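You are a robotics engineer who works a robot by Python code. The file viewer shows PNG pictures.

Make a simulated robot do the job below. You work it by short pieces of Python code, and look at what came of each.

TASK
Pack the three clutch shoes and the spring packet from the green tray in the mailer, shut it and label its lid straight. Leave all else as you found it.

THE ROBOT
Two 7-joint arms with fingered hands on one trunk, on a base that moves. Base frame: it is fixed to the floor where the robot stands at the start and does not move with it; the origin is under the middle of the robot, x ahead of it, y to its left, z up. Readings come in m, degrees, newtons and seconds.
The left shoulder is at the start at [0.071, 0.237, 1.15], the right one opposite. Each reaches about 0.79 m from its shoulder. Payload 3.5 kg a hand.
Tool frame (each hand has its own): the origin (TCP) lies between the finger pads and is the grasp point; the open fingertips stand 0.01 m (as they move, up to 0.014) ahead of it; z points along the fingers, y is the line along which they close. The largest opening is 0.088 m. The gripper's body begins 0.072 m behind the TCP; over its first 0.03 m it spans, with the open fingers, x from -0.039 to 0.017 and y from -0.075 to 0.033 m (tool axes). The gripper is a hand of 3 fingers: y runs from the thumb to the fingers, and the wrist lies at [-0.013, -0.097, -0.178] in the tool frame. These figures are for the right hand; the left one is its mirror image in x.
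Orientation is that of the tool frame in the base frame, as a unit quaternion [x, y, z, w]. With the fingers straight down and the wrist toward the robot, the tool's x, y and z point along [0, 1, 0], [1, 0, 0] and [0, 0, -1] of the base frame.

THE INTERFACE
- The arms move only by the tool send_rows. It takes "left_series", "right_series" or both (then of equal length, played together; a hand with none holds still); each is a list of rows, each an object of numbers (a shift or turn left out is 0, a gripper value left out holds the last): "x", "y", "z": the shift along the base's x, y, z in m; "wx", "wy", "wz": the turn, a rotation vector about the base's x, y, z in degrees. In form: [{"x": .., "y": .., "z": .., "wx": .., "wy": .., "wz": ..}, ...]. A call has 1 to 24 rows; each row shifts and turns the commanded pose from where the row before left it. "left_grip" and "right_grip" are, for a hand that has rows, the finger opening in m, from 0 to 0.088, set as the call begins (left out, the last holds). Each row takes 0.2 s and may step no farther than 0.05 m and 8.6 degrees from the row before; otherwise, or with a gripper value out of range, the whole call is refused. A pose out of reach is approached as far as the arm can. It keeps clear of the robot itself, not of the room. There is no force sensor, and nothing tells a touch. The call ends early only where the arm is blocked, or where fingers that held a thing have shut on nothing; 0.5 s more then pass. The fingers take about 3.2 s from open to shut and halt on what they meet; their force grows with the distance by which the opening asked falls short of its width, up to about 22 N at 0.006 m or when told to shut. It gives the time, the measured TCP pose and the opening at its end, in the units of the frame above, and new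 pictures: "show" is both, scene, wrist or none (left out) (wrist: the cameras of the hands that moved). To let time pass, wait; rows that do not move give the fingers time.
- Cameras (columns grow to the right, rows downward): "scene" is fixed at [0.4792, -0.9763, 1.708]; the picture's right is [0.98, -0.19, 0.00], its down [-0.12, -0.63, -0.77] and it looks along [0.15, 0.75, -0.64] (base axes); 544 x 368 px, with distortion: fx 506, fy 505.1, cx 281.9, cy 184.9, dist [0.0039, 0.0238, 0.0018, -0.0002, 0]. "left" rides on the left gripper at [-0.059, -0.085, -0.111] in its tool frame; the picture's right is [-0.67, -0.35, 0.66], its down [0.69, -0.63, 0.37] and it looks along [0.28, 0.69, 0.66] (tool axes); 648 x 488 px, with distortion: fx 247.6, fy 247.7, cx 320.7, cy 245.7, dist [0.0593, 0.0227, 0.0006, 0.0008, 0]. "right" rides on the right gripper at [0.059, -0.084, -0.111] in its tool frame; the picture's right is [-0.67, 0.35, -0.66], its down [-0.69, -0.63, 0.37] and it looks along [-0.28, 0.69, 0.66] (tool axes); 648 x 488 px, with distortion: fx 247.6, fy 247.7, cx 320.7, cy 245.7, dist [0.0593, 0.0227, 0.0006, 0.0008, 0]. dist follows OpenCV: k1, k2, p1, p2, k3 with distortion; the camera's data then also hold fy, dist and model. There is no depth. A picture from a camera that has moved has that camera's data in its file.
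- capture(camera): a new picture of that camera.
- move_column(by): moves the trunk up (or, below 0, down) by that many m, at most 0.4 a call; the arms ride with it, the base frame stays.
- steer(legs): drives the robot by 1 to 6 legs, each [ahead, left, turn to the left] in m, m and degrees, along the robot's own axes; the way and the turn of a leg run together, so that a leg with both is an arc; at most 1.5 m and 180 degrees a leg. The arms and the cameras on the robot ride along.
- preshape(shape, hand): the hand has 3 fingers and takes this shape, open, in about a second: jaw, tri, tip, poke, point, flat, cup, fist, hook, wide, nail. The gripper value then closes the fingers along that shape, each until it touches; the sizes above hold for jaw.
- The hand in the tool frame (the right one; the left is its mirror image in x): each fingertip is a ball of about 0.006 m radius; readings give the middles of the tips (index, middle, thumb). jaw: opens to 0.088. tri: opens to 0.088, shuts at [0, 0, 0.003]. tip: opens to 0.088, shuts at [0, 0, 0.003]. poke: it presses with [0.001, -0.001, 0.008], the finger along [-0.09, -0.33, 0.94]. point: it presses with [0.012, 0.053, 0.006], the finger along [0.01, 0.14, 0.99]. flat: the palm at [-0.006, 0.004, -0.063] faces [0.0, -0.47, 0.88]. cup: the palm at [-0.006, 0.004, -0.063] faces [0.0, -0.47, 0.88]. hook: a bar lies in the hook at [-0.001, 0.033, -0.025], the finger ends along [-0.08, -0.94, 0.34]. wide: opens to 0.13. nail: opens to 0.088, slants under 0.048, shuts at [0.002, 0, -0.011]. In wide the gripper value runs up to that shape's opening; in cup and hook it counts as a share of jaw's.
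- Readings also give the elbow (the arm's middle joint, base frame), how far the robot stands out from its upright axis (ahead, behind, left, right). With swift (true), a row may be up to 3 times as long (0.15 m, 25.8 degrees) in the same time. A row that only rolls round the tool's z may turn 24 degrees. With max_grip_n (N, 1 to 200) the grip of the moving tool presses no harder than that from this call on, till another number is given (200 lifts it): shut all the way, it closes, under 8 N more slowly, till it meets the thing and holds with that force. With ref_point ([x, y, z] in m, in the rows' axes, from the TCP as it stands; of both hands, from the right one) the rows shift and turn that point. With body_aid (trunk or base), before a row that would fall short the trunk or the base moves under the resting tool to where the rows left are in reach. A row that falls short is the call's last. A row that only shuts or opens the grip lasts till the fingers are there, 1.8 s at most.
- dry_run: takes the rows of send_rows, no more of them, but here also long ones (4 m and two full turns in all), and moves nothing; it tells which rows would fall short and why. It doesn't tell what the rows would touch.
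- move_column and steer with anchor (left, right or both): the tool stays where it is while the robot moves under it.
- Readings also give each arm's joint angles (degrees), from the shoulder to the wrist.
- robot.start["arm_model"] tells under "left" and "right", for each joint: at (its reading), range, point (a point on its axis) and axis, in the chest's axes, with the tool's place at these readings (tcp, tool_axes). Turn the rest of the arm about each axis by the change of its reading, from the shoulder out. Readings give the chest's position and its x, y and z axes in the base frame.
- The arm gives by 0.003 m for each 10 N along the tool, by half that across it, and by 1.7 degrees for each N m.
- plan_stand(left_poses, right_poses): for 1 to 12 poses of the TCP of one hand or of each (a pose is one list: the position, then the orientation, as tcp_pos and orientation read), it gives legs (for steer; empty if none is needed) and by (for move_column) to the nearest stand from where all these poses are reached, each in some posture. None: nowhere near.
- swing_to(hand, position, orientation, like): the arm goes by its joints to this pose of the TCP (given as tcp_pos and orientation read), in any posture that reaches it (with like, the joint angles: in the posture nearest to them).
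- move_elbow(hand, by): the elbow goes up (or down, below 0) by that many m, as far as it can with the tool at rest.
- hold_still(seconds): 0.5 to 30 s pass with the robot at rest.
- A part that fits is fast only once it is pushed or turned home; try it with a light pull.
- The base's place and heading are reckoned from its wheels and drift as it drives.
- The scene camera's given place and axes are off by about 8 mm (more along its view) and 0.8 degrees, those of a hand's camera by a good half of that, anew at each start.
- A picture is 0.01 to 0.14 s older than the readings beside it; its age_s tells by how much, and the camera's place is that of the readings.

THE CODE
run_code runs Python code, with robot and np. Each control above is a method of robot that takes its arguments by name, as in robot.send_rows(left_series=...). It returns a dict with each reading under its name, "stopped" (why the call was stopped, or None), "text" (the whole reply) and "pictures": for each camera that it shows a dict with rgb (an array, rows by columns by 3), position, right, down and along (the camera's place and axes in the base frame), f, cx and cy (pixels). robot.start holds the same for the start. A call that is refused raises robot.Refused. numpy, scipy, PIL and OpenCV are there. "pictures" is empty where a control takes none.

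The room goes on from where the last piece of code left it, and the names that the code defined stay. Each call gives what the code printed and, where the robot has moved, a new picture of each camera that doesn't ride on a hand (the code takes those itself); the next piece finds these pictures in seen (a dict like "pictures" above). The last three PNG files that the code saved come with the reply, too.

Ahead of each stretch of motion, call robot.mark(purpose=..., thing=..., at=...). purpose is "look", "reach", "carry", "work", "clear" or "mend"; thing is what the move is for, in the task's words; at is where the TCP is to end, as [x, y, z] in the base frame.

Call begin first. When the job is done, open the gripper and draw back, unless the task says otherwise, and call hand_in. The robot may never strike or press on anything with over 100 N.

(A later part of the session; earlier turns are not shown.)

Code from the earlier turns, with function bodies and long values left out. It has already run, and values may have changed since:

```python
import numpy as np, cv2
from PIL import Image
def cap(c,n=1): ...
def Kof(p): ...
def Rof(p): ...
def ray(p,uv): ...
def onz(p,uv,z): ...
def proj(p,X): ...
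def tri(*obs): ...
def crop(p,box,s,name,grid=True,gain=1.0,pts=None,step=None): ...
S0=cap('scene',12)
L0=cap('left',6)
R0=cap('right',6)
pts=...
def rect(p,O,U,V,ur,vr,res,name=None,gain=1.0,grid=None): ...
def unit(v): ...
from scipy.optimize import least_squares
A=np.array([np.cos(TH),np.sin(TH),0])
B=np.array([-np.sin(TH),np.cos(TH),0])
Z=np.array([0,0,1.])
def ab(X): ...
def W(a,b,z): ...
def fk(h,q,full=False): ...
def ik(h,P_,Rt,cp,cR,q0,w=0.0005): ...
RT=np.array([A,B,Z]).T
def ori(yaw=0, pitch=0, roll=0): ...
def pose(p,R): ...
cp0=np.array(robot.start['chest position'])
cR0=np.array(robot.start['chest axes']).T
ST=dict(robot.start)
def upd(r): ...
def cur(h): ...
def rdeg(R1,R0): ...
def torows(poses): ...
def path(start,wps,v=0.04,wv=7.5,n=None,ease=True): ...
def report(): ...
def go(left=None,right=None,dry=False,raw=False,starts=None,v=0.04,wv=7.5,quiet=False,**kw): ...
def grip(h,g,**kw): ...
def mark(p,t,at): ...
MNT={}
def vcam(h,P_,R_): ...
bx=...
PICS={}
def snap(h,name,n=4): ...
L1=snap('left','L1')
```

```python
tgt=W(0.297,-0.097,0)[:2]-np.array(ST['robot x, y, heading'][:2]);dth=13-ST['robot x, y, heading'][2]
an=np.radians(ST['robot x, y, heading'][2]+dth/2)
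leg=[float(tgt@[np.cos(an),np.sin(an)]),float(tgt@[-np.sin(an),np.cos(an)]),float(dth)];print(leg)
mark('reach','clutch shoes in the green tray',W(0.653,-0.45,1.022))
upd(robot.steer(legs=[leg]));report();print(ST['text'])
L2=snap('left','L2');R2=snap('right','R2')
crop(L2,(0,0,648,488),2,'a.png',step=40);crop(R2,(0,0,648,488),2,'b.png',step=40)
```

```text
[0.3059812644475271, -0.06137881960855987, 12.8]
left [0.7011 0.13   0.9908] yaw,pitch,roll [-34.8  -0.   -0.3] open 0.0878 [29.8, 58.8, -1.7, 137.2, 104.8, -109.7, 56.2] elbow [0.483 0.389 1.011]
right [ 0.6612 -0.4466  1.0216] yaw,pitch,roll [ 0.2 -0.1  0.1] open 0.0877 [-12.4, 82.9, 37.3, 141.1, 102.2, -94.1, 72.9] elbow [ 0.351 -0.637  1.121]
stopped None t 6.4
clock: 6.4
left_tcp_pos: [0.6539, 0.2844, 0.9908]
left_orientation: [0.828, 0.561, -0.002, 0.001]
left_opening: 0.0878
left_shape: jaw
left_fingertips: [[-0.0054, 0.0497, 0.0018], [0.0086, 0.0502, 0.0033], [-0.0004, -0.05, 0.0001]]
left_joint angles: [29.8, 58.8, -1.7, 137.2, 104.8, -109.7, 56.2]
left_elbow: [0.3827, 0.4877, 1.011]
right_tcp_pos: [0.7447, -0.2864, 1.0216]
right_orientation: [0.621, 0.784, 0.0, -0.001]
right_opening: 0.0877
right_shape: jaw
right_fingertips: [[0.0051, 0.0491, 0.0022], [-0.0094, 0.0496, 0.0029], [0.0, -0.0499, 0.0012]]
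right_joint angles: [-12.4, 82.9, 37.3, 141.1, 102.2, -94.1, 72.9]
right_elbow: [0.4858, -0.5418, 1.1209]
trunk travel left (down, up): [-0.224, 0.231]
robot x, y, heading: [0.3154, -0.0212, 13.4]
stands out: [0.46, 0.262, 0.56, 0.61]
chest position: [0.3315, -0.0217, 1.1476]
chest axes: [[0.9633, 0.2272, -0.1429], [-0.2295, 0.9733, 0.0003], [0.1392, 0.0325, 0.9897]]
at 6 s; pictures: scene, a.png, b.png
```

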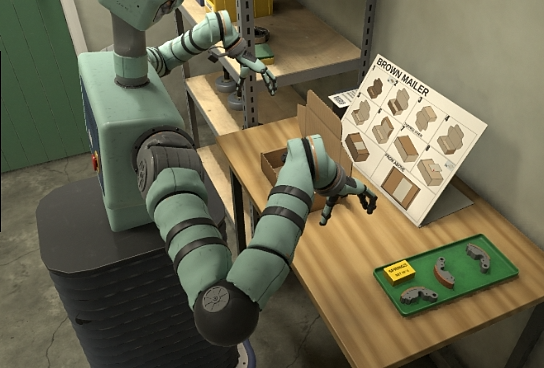

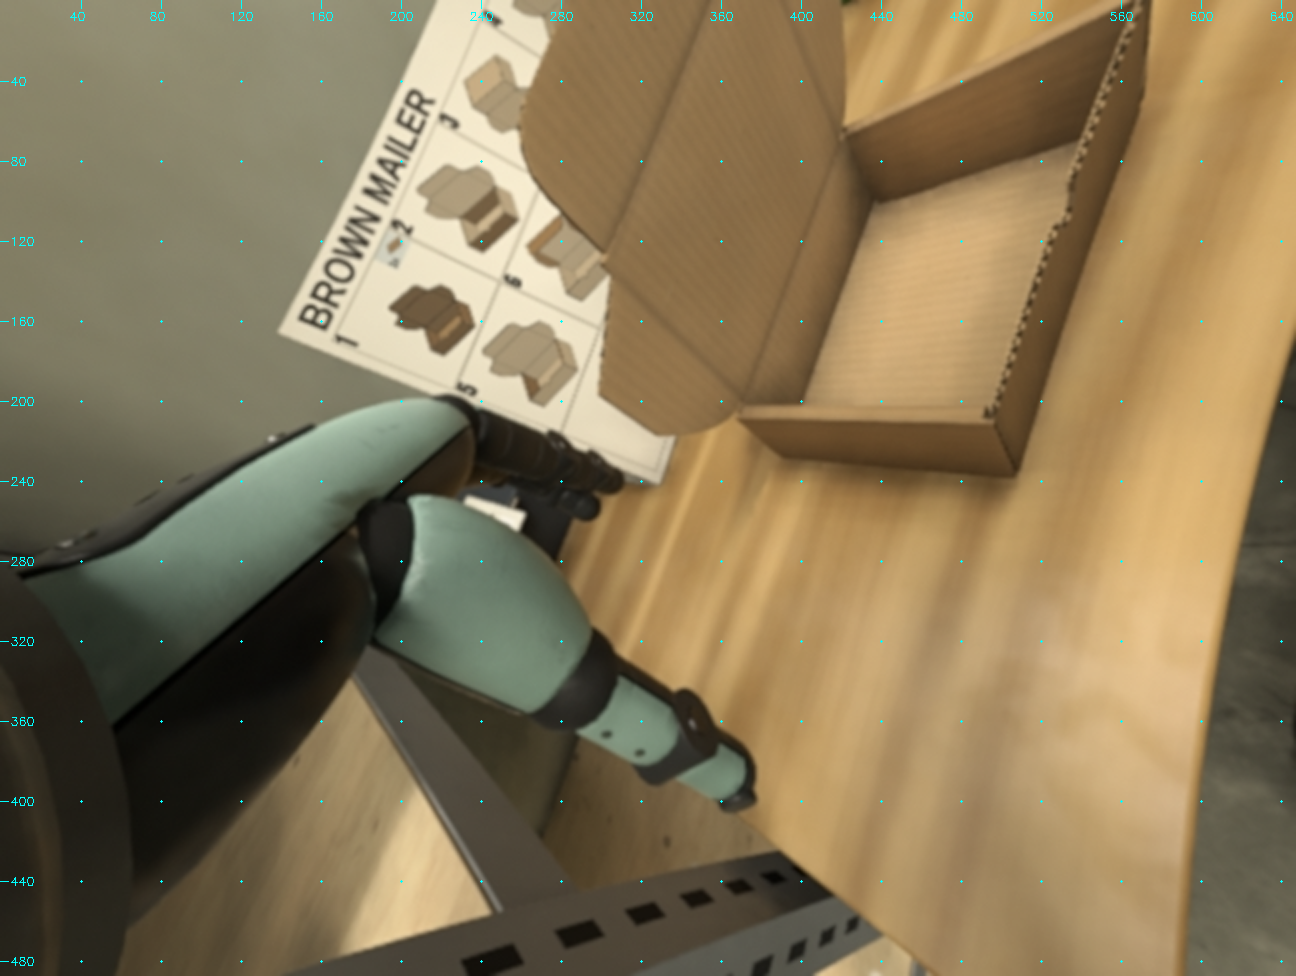

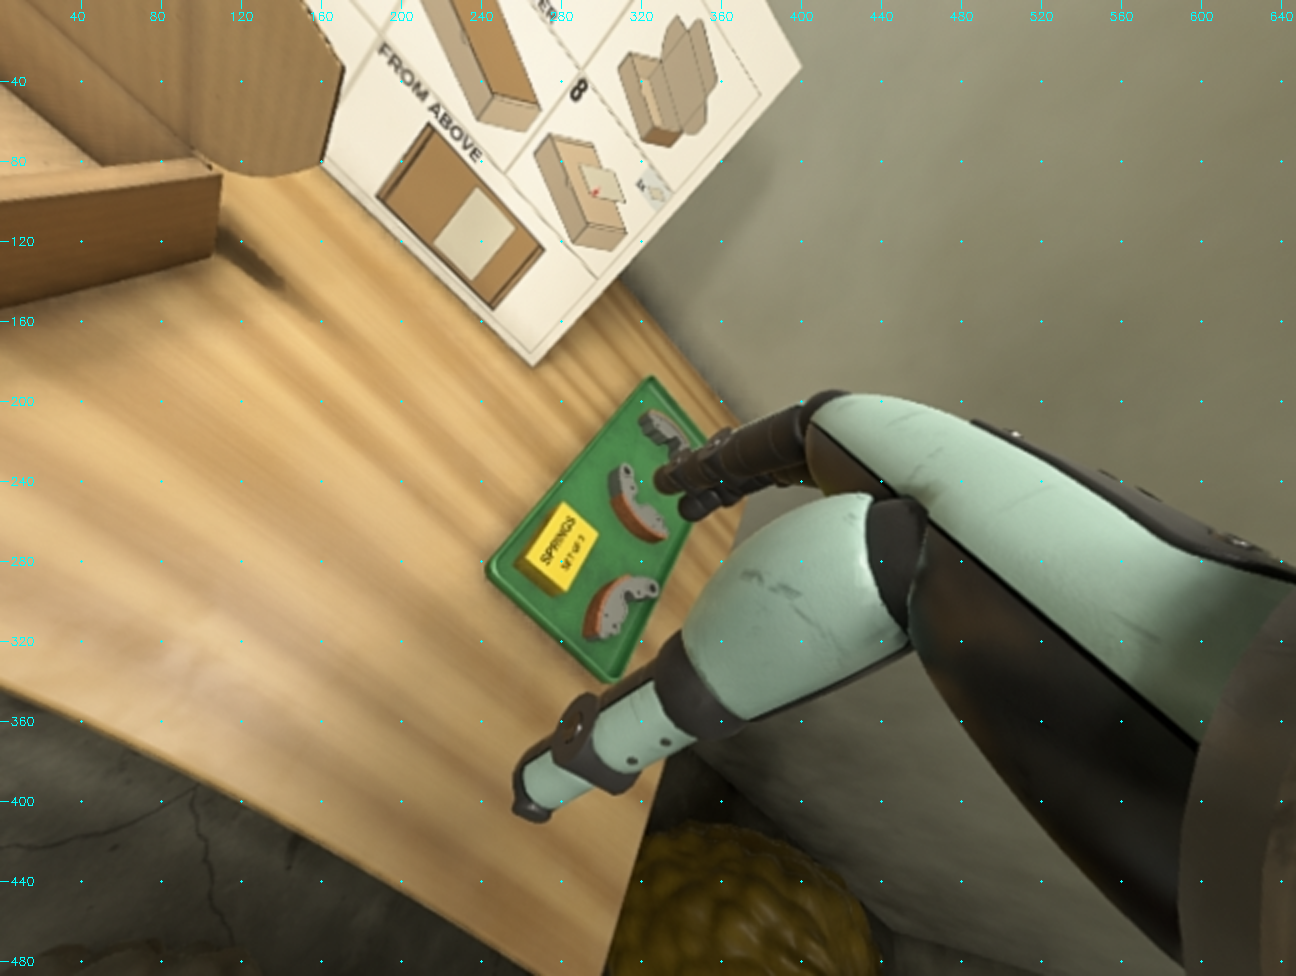

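```python
def tipsW(h):
    P_,R_=cur(h);return P_+np.array(ST[h+'_fingertips'])@R_.T
print(proj(L2,tipsW('left')),proj(R2,tipsW('right')))
crop(R2,(230,170,390,420),6,'a.png',pts=proj(R2,tipsW('right')),gain=1.3)
crop(L2,(250,0,590,280),4,'b.png',pts=proj(L2,tipsW('left')),gain=1.3)
crop(R2,(0,0,410,200),4,'c.png')
```

```text
[[308.2081 236.9687]
 [297.3566 250.055 ]
 [366.4986 375.6268]] [[330.512  236.5854]
 [342.759  249.9829]
 [268.6258 376.2429]]
at 6 s; pictures: a.png, b.png, c.png
```

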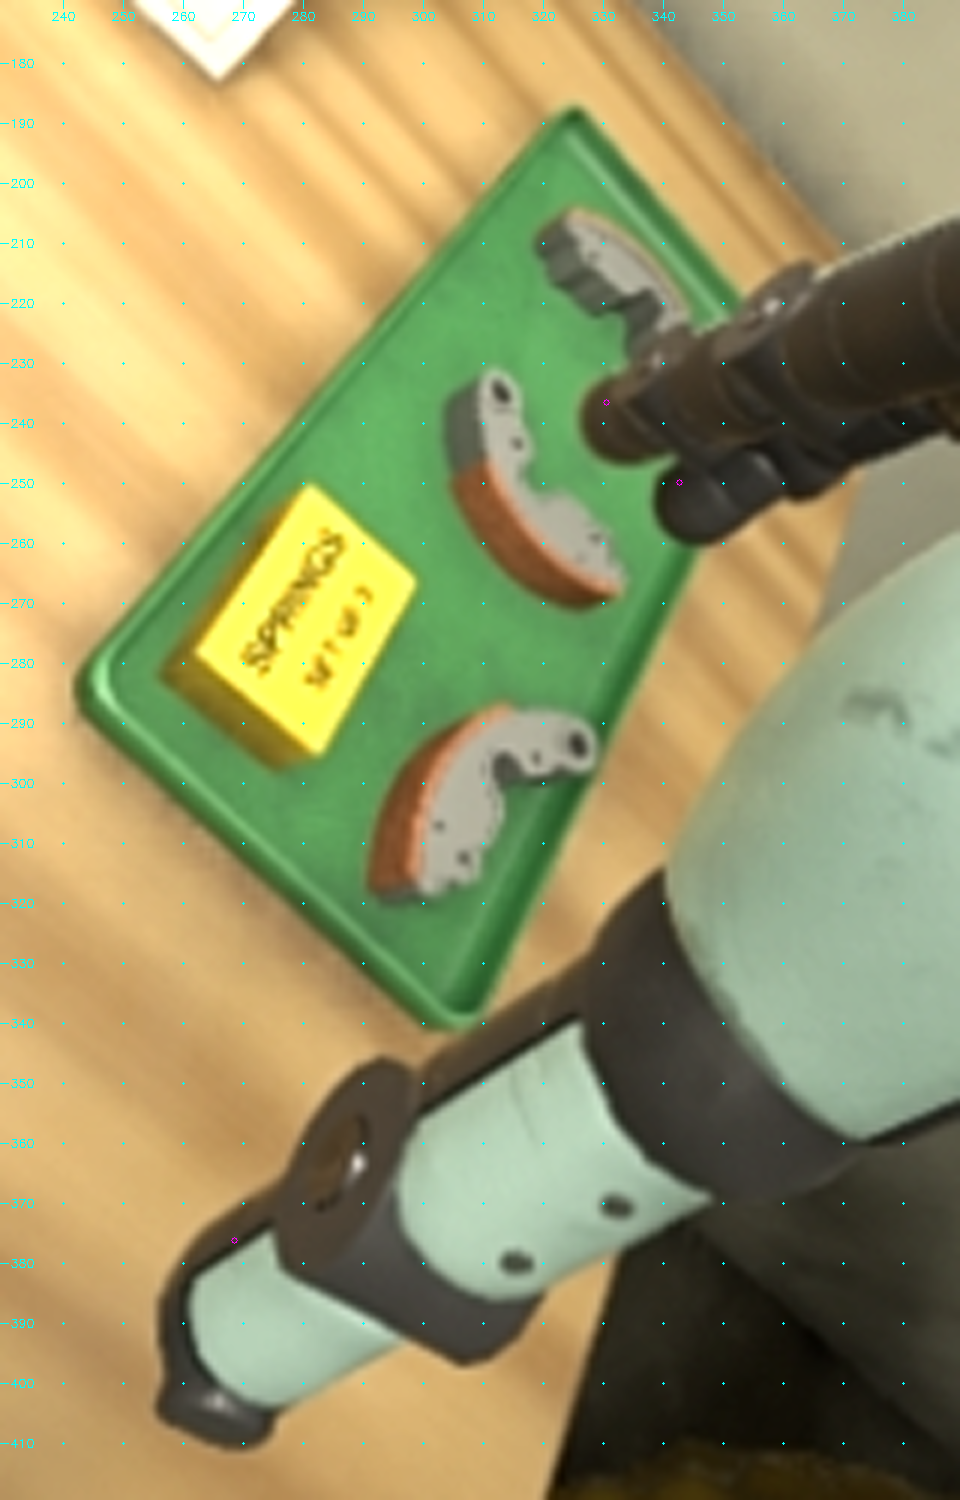

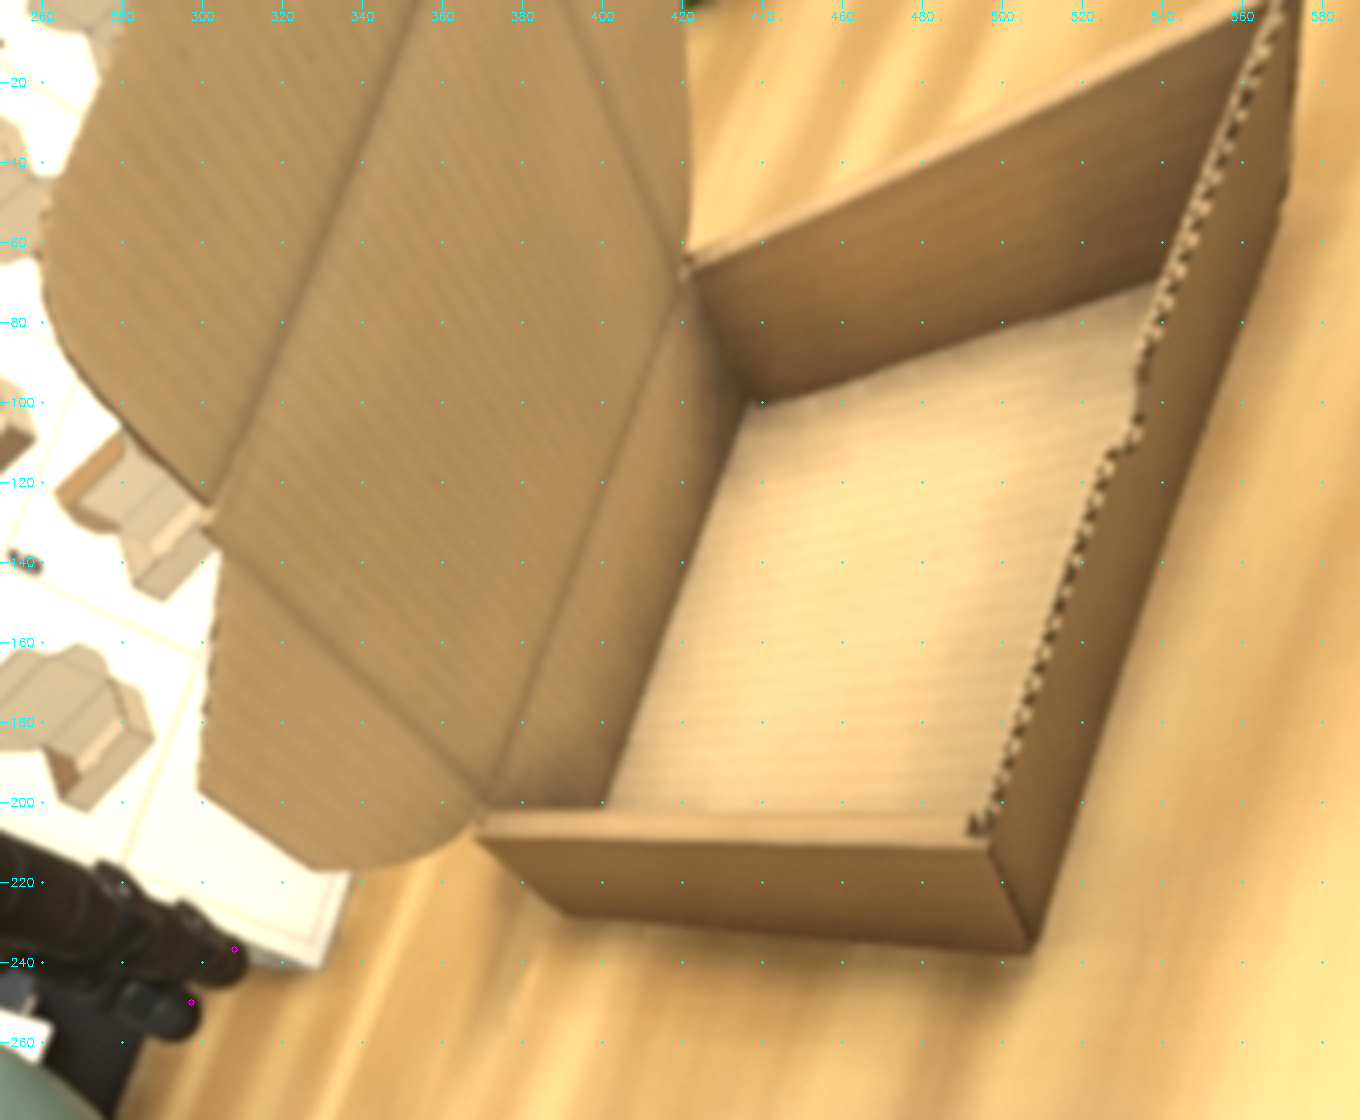

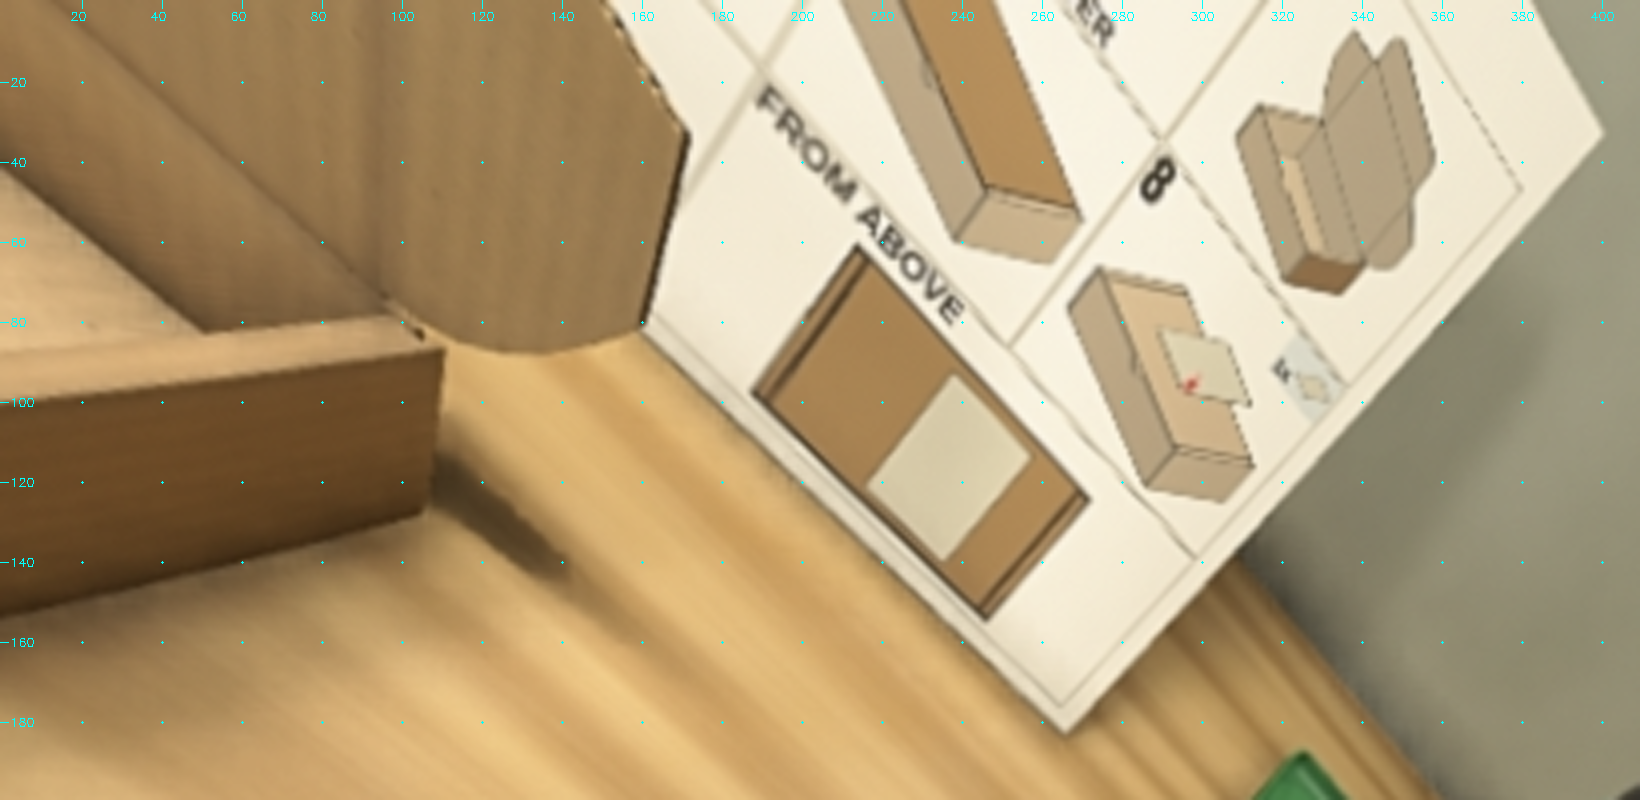

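```python
crop(L1,(70,40,350,280),5,'a.png',gain=1.3)
crop(L2,(220,210,400,420),6,'b.png',pts=proj(L2,tipsW('left')),gain=1.6)
S1=snap('scene','S1',8)
crop(S1,(240,55,400,235),7,'c.png',pts=np.r_[proj(S1,tipsW('left')),proj(S1,tipsW('right'))],gain=1.3)
print(np.r_[proj(S1,tipsW('left')),proj(S1,tipsW('right'))])
```

```text
[[274.8555  94.7119]
 [276.0096  92.777 ]
 [240.9194  90.0018]
 [367.5702 207.4182]
 [371.5872 212.0949]
 [325.2599 222.6654]]
at 6 s; pictures: a.png, b.png, c.png
```

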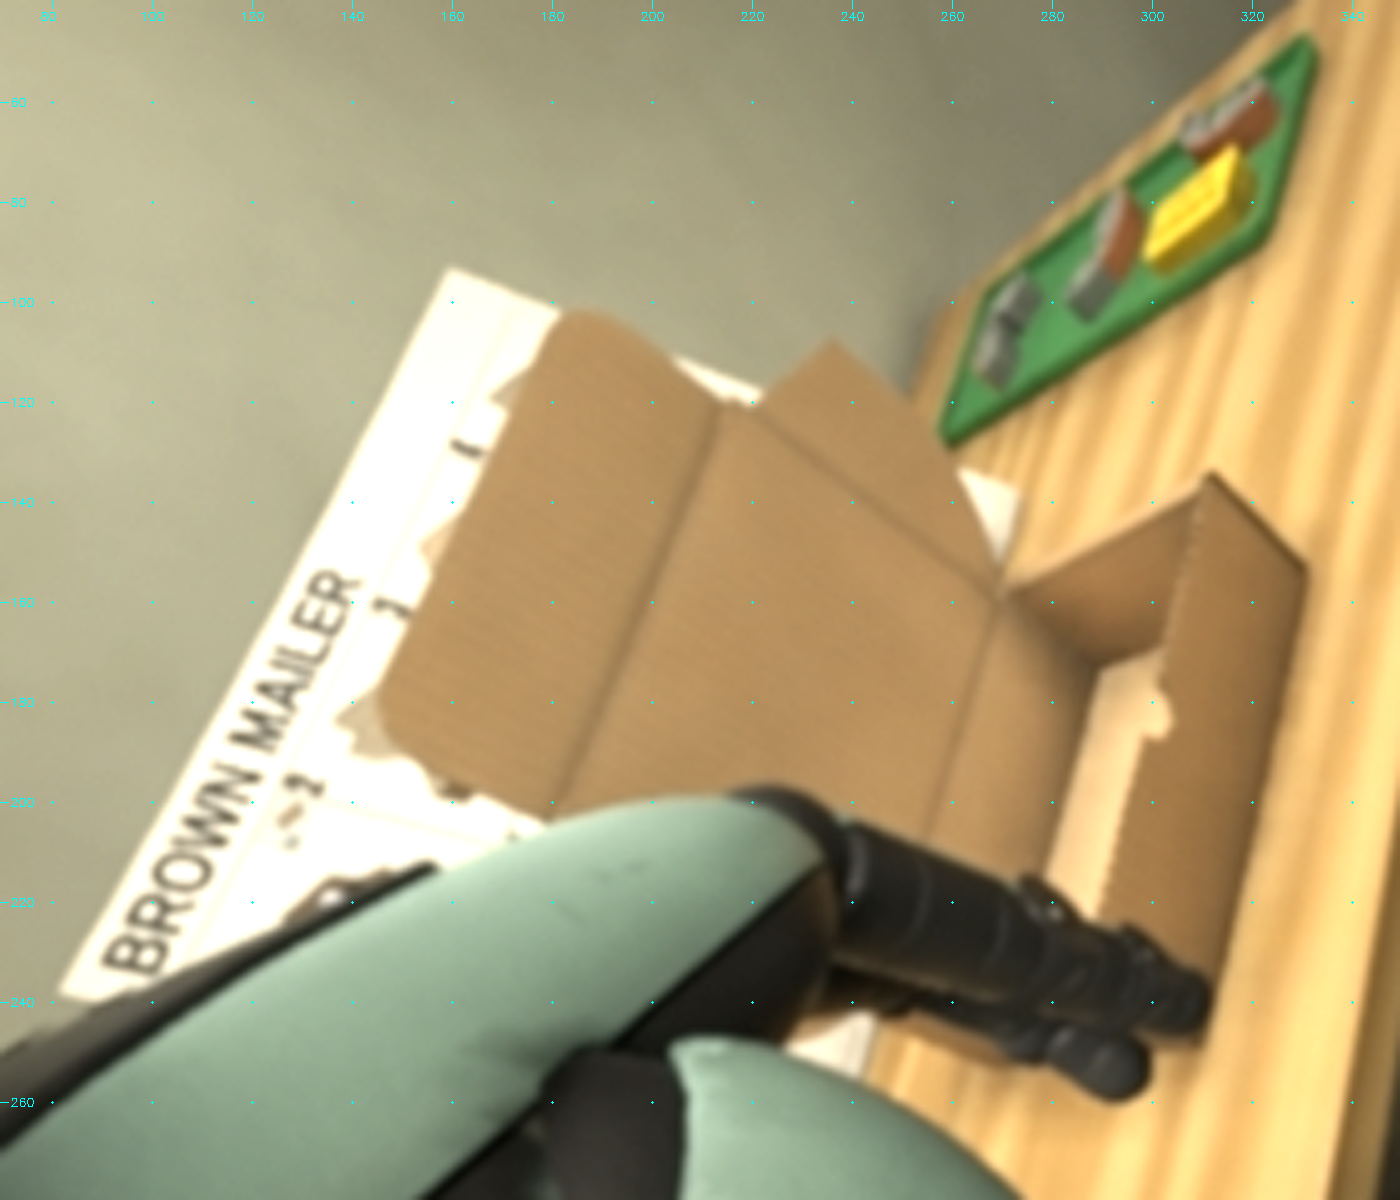

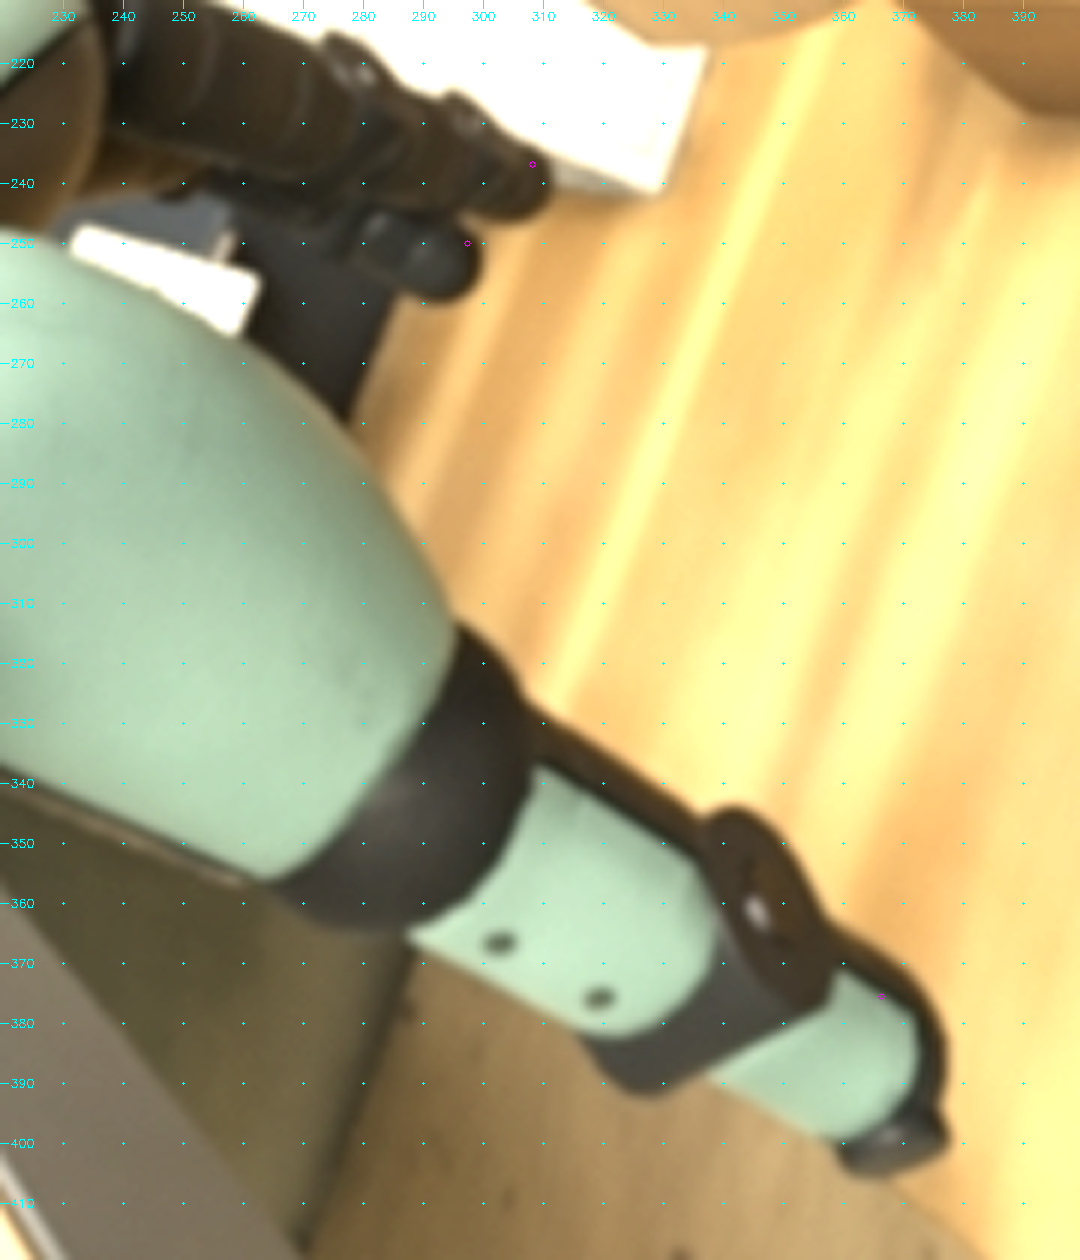

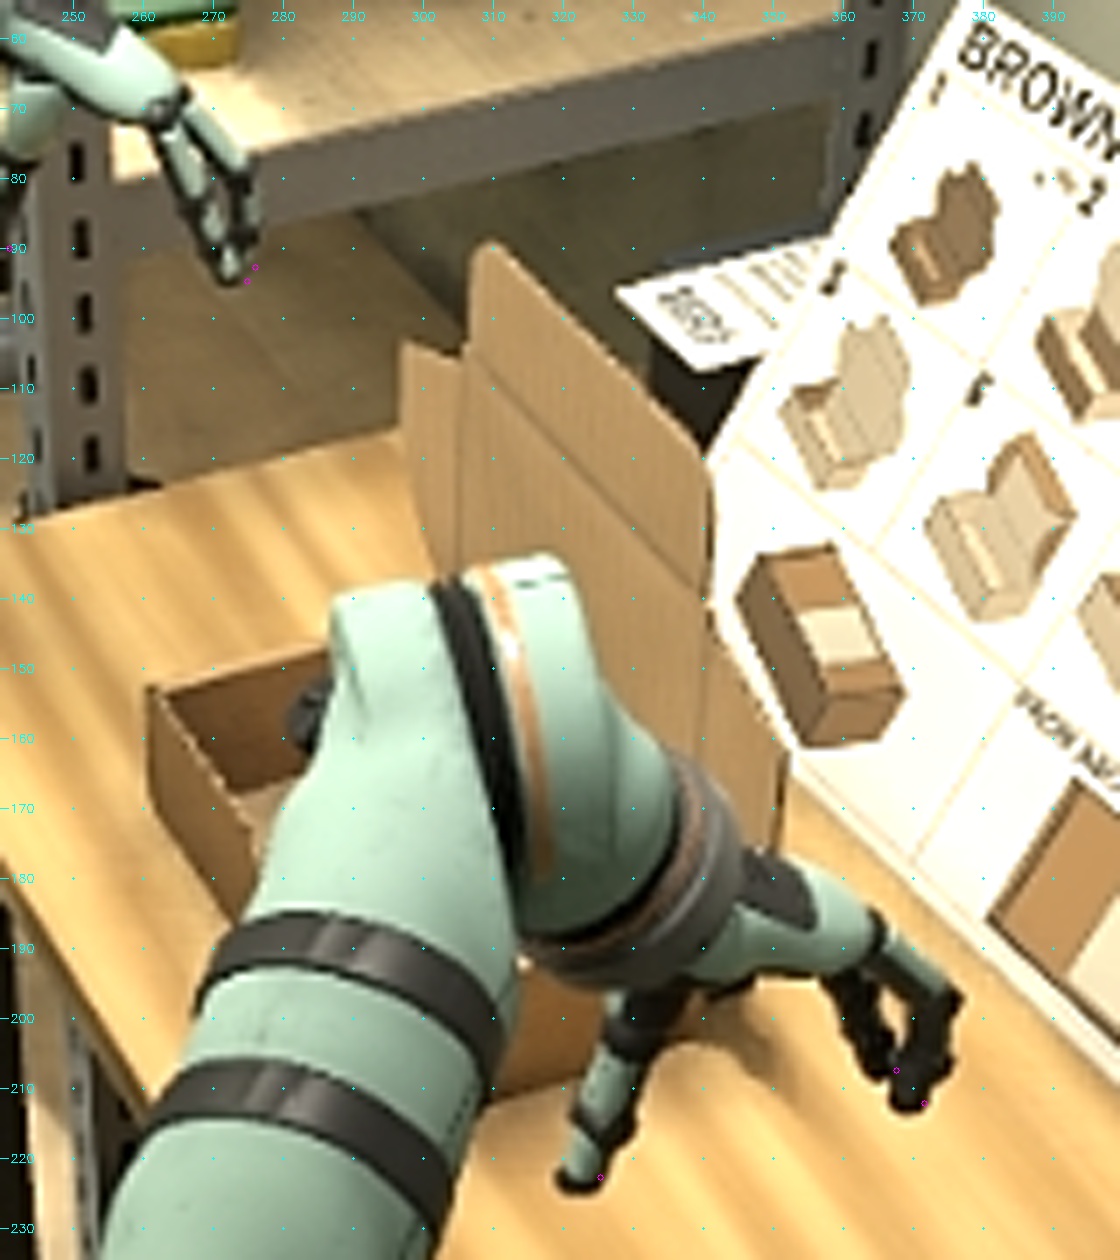

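```python
PICS.update(S0=S0,L0=L0,R0=R0)
OLD={'L0','R0','L1'}
OBS={k:{ {id(S0):'S0',id(L0):'L0',id(R0):'R0'}[id(p)]:uv for p,uv in o} for k,o in pts.items()}
def add(k,**d): OBS.setdefault(k,{}).update(d)
add('box FR bottom',L1=(331.3,153.5));add('box FR top',L1=(311.8,133.7))
add('box FL top',L2=(495,210));add('box FL bottom',L2=(507.5,238))
add('box BR top',R2=(110.8,86.5));add('box BR bottom',R2=(106,127.5))
add('box BL top',L2=(367,208));add('dust R tip',R2=(171,33),L1=(235.7,107))
add('sign TL',L1=(81,238.3),L2=(138.3,165.5));add('sign BR',R2=(265.8,183.3),L1=(273.7,137.3))
add('sign TR',S0=(487.5,124.5),L1=(159.3,92.7),R2=(400.7,32.7))
add('pkt far left',R2=(281,249.8));add('pkt near left',R2=(261.7,278));add('pkt near right',R2=(283,295.8));add('pkt far right',R2=(299.3,266.3))
add('pic BR',R2=(245.8,154.7));add('pic TR',R2=(272.2,124.2));add('pic BL',R2=(187,97.5));add('red',R2=(297,95.5))
add('pic TL',S0=(393,165.5),R2=(213.5,60))
add('hole mid',S0=(441.2,258.5),R2=(312.8,234.7),L0=(445.3,19))
add('hole near',S0=(433.6,294.2),R2=(325.7,293.6))
add('pin near',S0=(426,293.2),R2=(318.9,295.8));add('pin2 near',S0=(409.1,297),R2=(306.8,312.5))
add('pin mid',S0=(441.5,264.1),R2=(315.6,243.3));add('pin2 mid',S0=(451,277),R2=(328.7,259.2))
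add('dust L tip',S0=(297.3,103),L2=(298.8,196.7))
add('box BR in bottom',L0=(388.5,181.3),L1=(289,173.3),L2=(436.3,100.7))
add('notch',L1=(303.5,184.5))
add('label near right',S0=(339.3,107.7),L2=(263,256))
TIPOBS=[('L2',0,(304,239.3),1),('L2',1,(292.3,252.7),1),('L2',2,(366,382),0.2),('R2',0,(333.7,239.3),1),('R2',1,(346,252.7),1),('R2',2,(268,386),0.2)]
SCOBS=[(tipsW('left')[0],(272.3,92.7)),(tipsW('right')[1],(369.2,211)),(tipsW('right')[2],(323.5,222))]
def corr(p,x,old=False):
    i={'left':0,'right':6,'scene':12}[p['cam']];q=dict(p);R=p.get('R0',Rof(p));o=p.get('o0',p['position']);q['R0']=R;q['o0']=o
    o=o+R.T@x[i:i+3];R=cv2.Rodrigues(x[i+3:i+6])[0]@R
    if old:
        Rz=cv2.Rodrigues(np.array([0,0,x[20]]))[0];o=Rz@o+np.r_[x[18:20],0];R=R@Rz.T
    q['position']=o;q['right'],q['down'],q['along']=R;return q
def bundle():
    keys=[k for k in OBS if len(OBS[k])>1]
    X0=np.concatenate([tri(*[(PICS[n],uv) for n,uv in OBS[k].items()])[0] for k in keys])
    def f(x,show=False):
        C={n:corr(p,x,n in OLD) for n,p in PICS.items()};r=[]
        for j,k in enumerate(keys):
            X=x[21+3*j:24+3*j];e=[proj(C[n],X)[0]-uv for n,uv in OBS[k].items()];r+=[q/0.6 for q in e]
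            if show: print(k,ab(X),np.linalg.norm(e,axis=1).round(1))
        for n,i,uv,w in TIPOBS:
            P_,R_=PICS[n]['tcp'];r.append(w*(proj(C[n],P_+R_@PICS[n]['tips'][i])[0]-uv))
            if show: print(n,i,r[-1]/w)
        for X,uv in SCOBS:
            r.append(proj(C['S0'],X)[0]-uv)
            if show: print(r[-1])
        r.append(x[:21]/np.array([.003]*3+[.006]*3+[.003]*3+[.006]*3+[.006,.006,.012]+[.012]*3+[.004,.004,.006]))
        return np.concatenate(r)
    s=least_squares(f,np.r_[np.zeros(21),X0],loss='soft_l1',f_scale=1.5,x_scale=0.003)
    f(s.x,True);print(s.x[:21]);return s.x[:21],{k:s.x[21+3*j:24+3*j] for j,k in enumerate(keys)}
CAL,T=bundle()
```

```text
box FR bottom [ 0.6643 -0.2083  0.8035] [0.2 0.5 0.7 0.3]
box FR top [ 0.6617 -0.2068  0.8668] [0.5 0.6 0.7 0.1]
box FL top [0.6629 0.0087 0.8655] [0.2 0.4 0.2]
box FL bottom [0.6629 0.0095 0.8045] [0.2 0.4 0.2]
box BR top [ 0.7988 -0.2076  0.8647] [0.6 0.4 0.3 0.3]
box BR bottom [ 0.7994 -0.2072  0.8021] [0.2 0.2 0. ]
box BL top [0.7976 0.0096 0.8664] [0.6 0.5 0.2]
box BL in bottom [0.7925 0.0003 0.8061] [0.1 0.1]
lid R top [ 0.7944 -0.1938  0.9953] [0.3 0.1]
dust R tip [ 0.7967 -0.249   0.9694] [0.5 0.5 0.  0.7]
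notch [ 0.6621 -0.0985  0.8572] [0.6 0.5 0.6]
sign TL [1.0494 0.0571 1.0666] [0.1 0.4 0.7 0.7]
sign BR [ 0.9318 -0.3714  0.8055] [0.2 0.5 0.1 0.3 0.9]
pkt far left [ 0.8262 -0.4616  0.8264] [0.1 0.3 0.9 0.2]
pkt near left [ 0.7656 -0.4625  0.827 ] [0.3 0.2 0.8 0.1]
pkt near right [ 0.7662 -0.5033  0.8276] [0.2 0.4 0.3]
pkt far right [ 0.8262 -0.502   0.8281] [0.1 0.5 0.3]
table FL [0.5991 0.2384 0.7905] [0.6 0.2]
pic BR [ 0.9326 -0.3164  0.8169] [0.1 0.  0. ]
pic TR [ 0.9667 -0.3142  0.8749] [0.  0.1 0.1]
pic BL [ 0.9236 -0.208   0.8182] [0.3 0.4 0.3]
red [ 0.9957 -0.3127  0.9254] [0.2 0.3 0.3 0.2]
sign TR [ 1.0786 -0.3607  1.0667] [0.1 0.3 0.1]
pic TL [ 0.9581 -0.2047  0.8753] [0. 0.]
hole mid [ 0.9043 -0.4934  0.8254] [0.1 0.1 0.2]
hole near [ 0.8254 -0.5691  0.8257] [0. 0.]
pin near [ 0.813  -0.5595  0.8246] [0. 0.]
pin2 near [ 0.7742 -0.5527  0.8242] [0.1 0.1]
pin mid [ 0.8947 -0.507   0.8249] [0.1 0.1]
pin2 mid [ 0.8905 -0.5458  0.8245] [0.1 0.1]
dust L tip [0.7958 0.0513 0.9698] [0.3 0.1]
box BR in bottom [ 0.7936 -0.1993  0.8078] [0.6 0.4 0.3]
label near right [0.9707 0.1106 0.876 ] [0. 0.]
L2 0 [ 0.1933 -0.3973]
L2 1 [ 0.9564 -0.635 ]
L2 2 [-4.9135  0.9255]
R2 0 [-0.3313 -0.3019]
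R2 1 [-0.1844 -0.1309]
R2 2 [ 3.637  -0.2418]
[-0.0978  0.7472]
[ 0.3052 -0.1302]
[-0.3308 -0.221 ]
[ 0.0026 -0.0024  0.0027  0.0049 -0.0012  0.0025 -0.0021 -0.0023  0.0038
  0.0021 -0.0012 -0.0022  0.0019 -0.0027  0.002   0.0041 -0.0028 -0.006
  0.0007 -0.0023  0.0039]
at 6 s; pictures: none, as the robot has not moved
```

```python
def recal():
    for n in PICS: PICS[n].update(corr(PICS[n],CAL,n in OLD))
    for h,p in (('left',L2),('right',R2)):
        P_,R_=p['tcp'];MNT[h]=(R_.T@(p['position']-P_),Rof(p)@R_)
recal()
def snap(h,name,n=4):
    p=cap(h,n);p['cam']=h
    if h!='scene': p['tcp']=cur(h);p['tips']=np.array(ST[h+'_fingertips'])
    p=corr(p,CAL);PICS[name]=p;return p
def top(p,z,ar,br,res=0.0003,name=None,grid=0.01,gain=1.0): return rect(p,[0,0,z],-B,-A,(-br[1],-br[0]),(-ar[1],-ar[0]),res,name,gain,grid)
def hs(ims,name):
    H=max(i.shape[0] for i in ims);Image.fromarray(np.hstack([np.pad(i,((0,H-i.shape[0]),(0,4),(0,0))) for i in ims])).save(name)
hs([top(p,0.825,(0.73,1.04),(-0.61,-0.44),0.00028) for p in (S0,R2)],'a.png')
hs([rect(p,W(0.795,0,0),-B,-Z,br,(-1.08,-0.79),0.0003,None,1.3,0.02) for p,br in ((L2,(-0.07,0.1)),(L0,(0.1,0.27)),(R2,(0.15,0.27)))],'b.png')
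U=unit(T['sign TR']-T['sign TL']);V=unit(T['sign BR']-T['sign TR'])
rect(R2,T['sign TL'],U,V,(0.19,0.43),(0.1,0.31),0.0002,'c.png',grid=0.01)
```

```text
at 6 s; pictures: a.png, b.png, c.png
```

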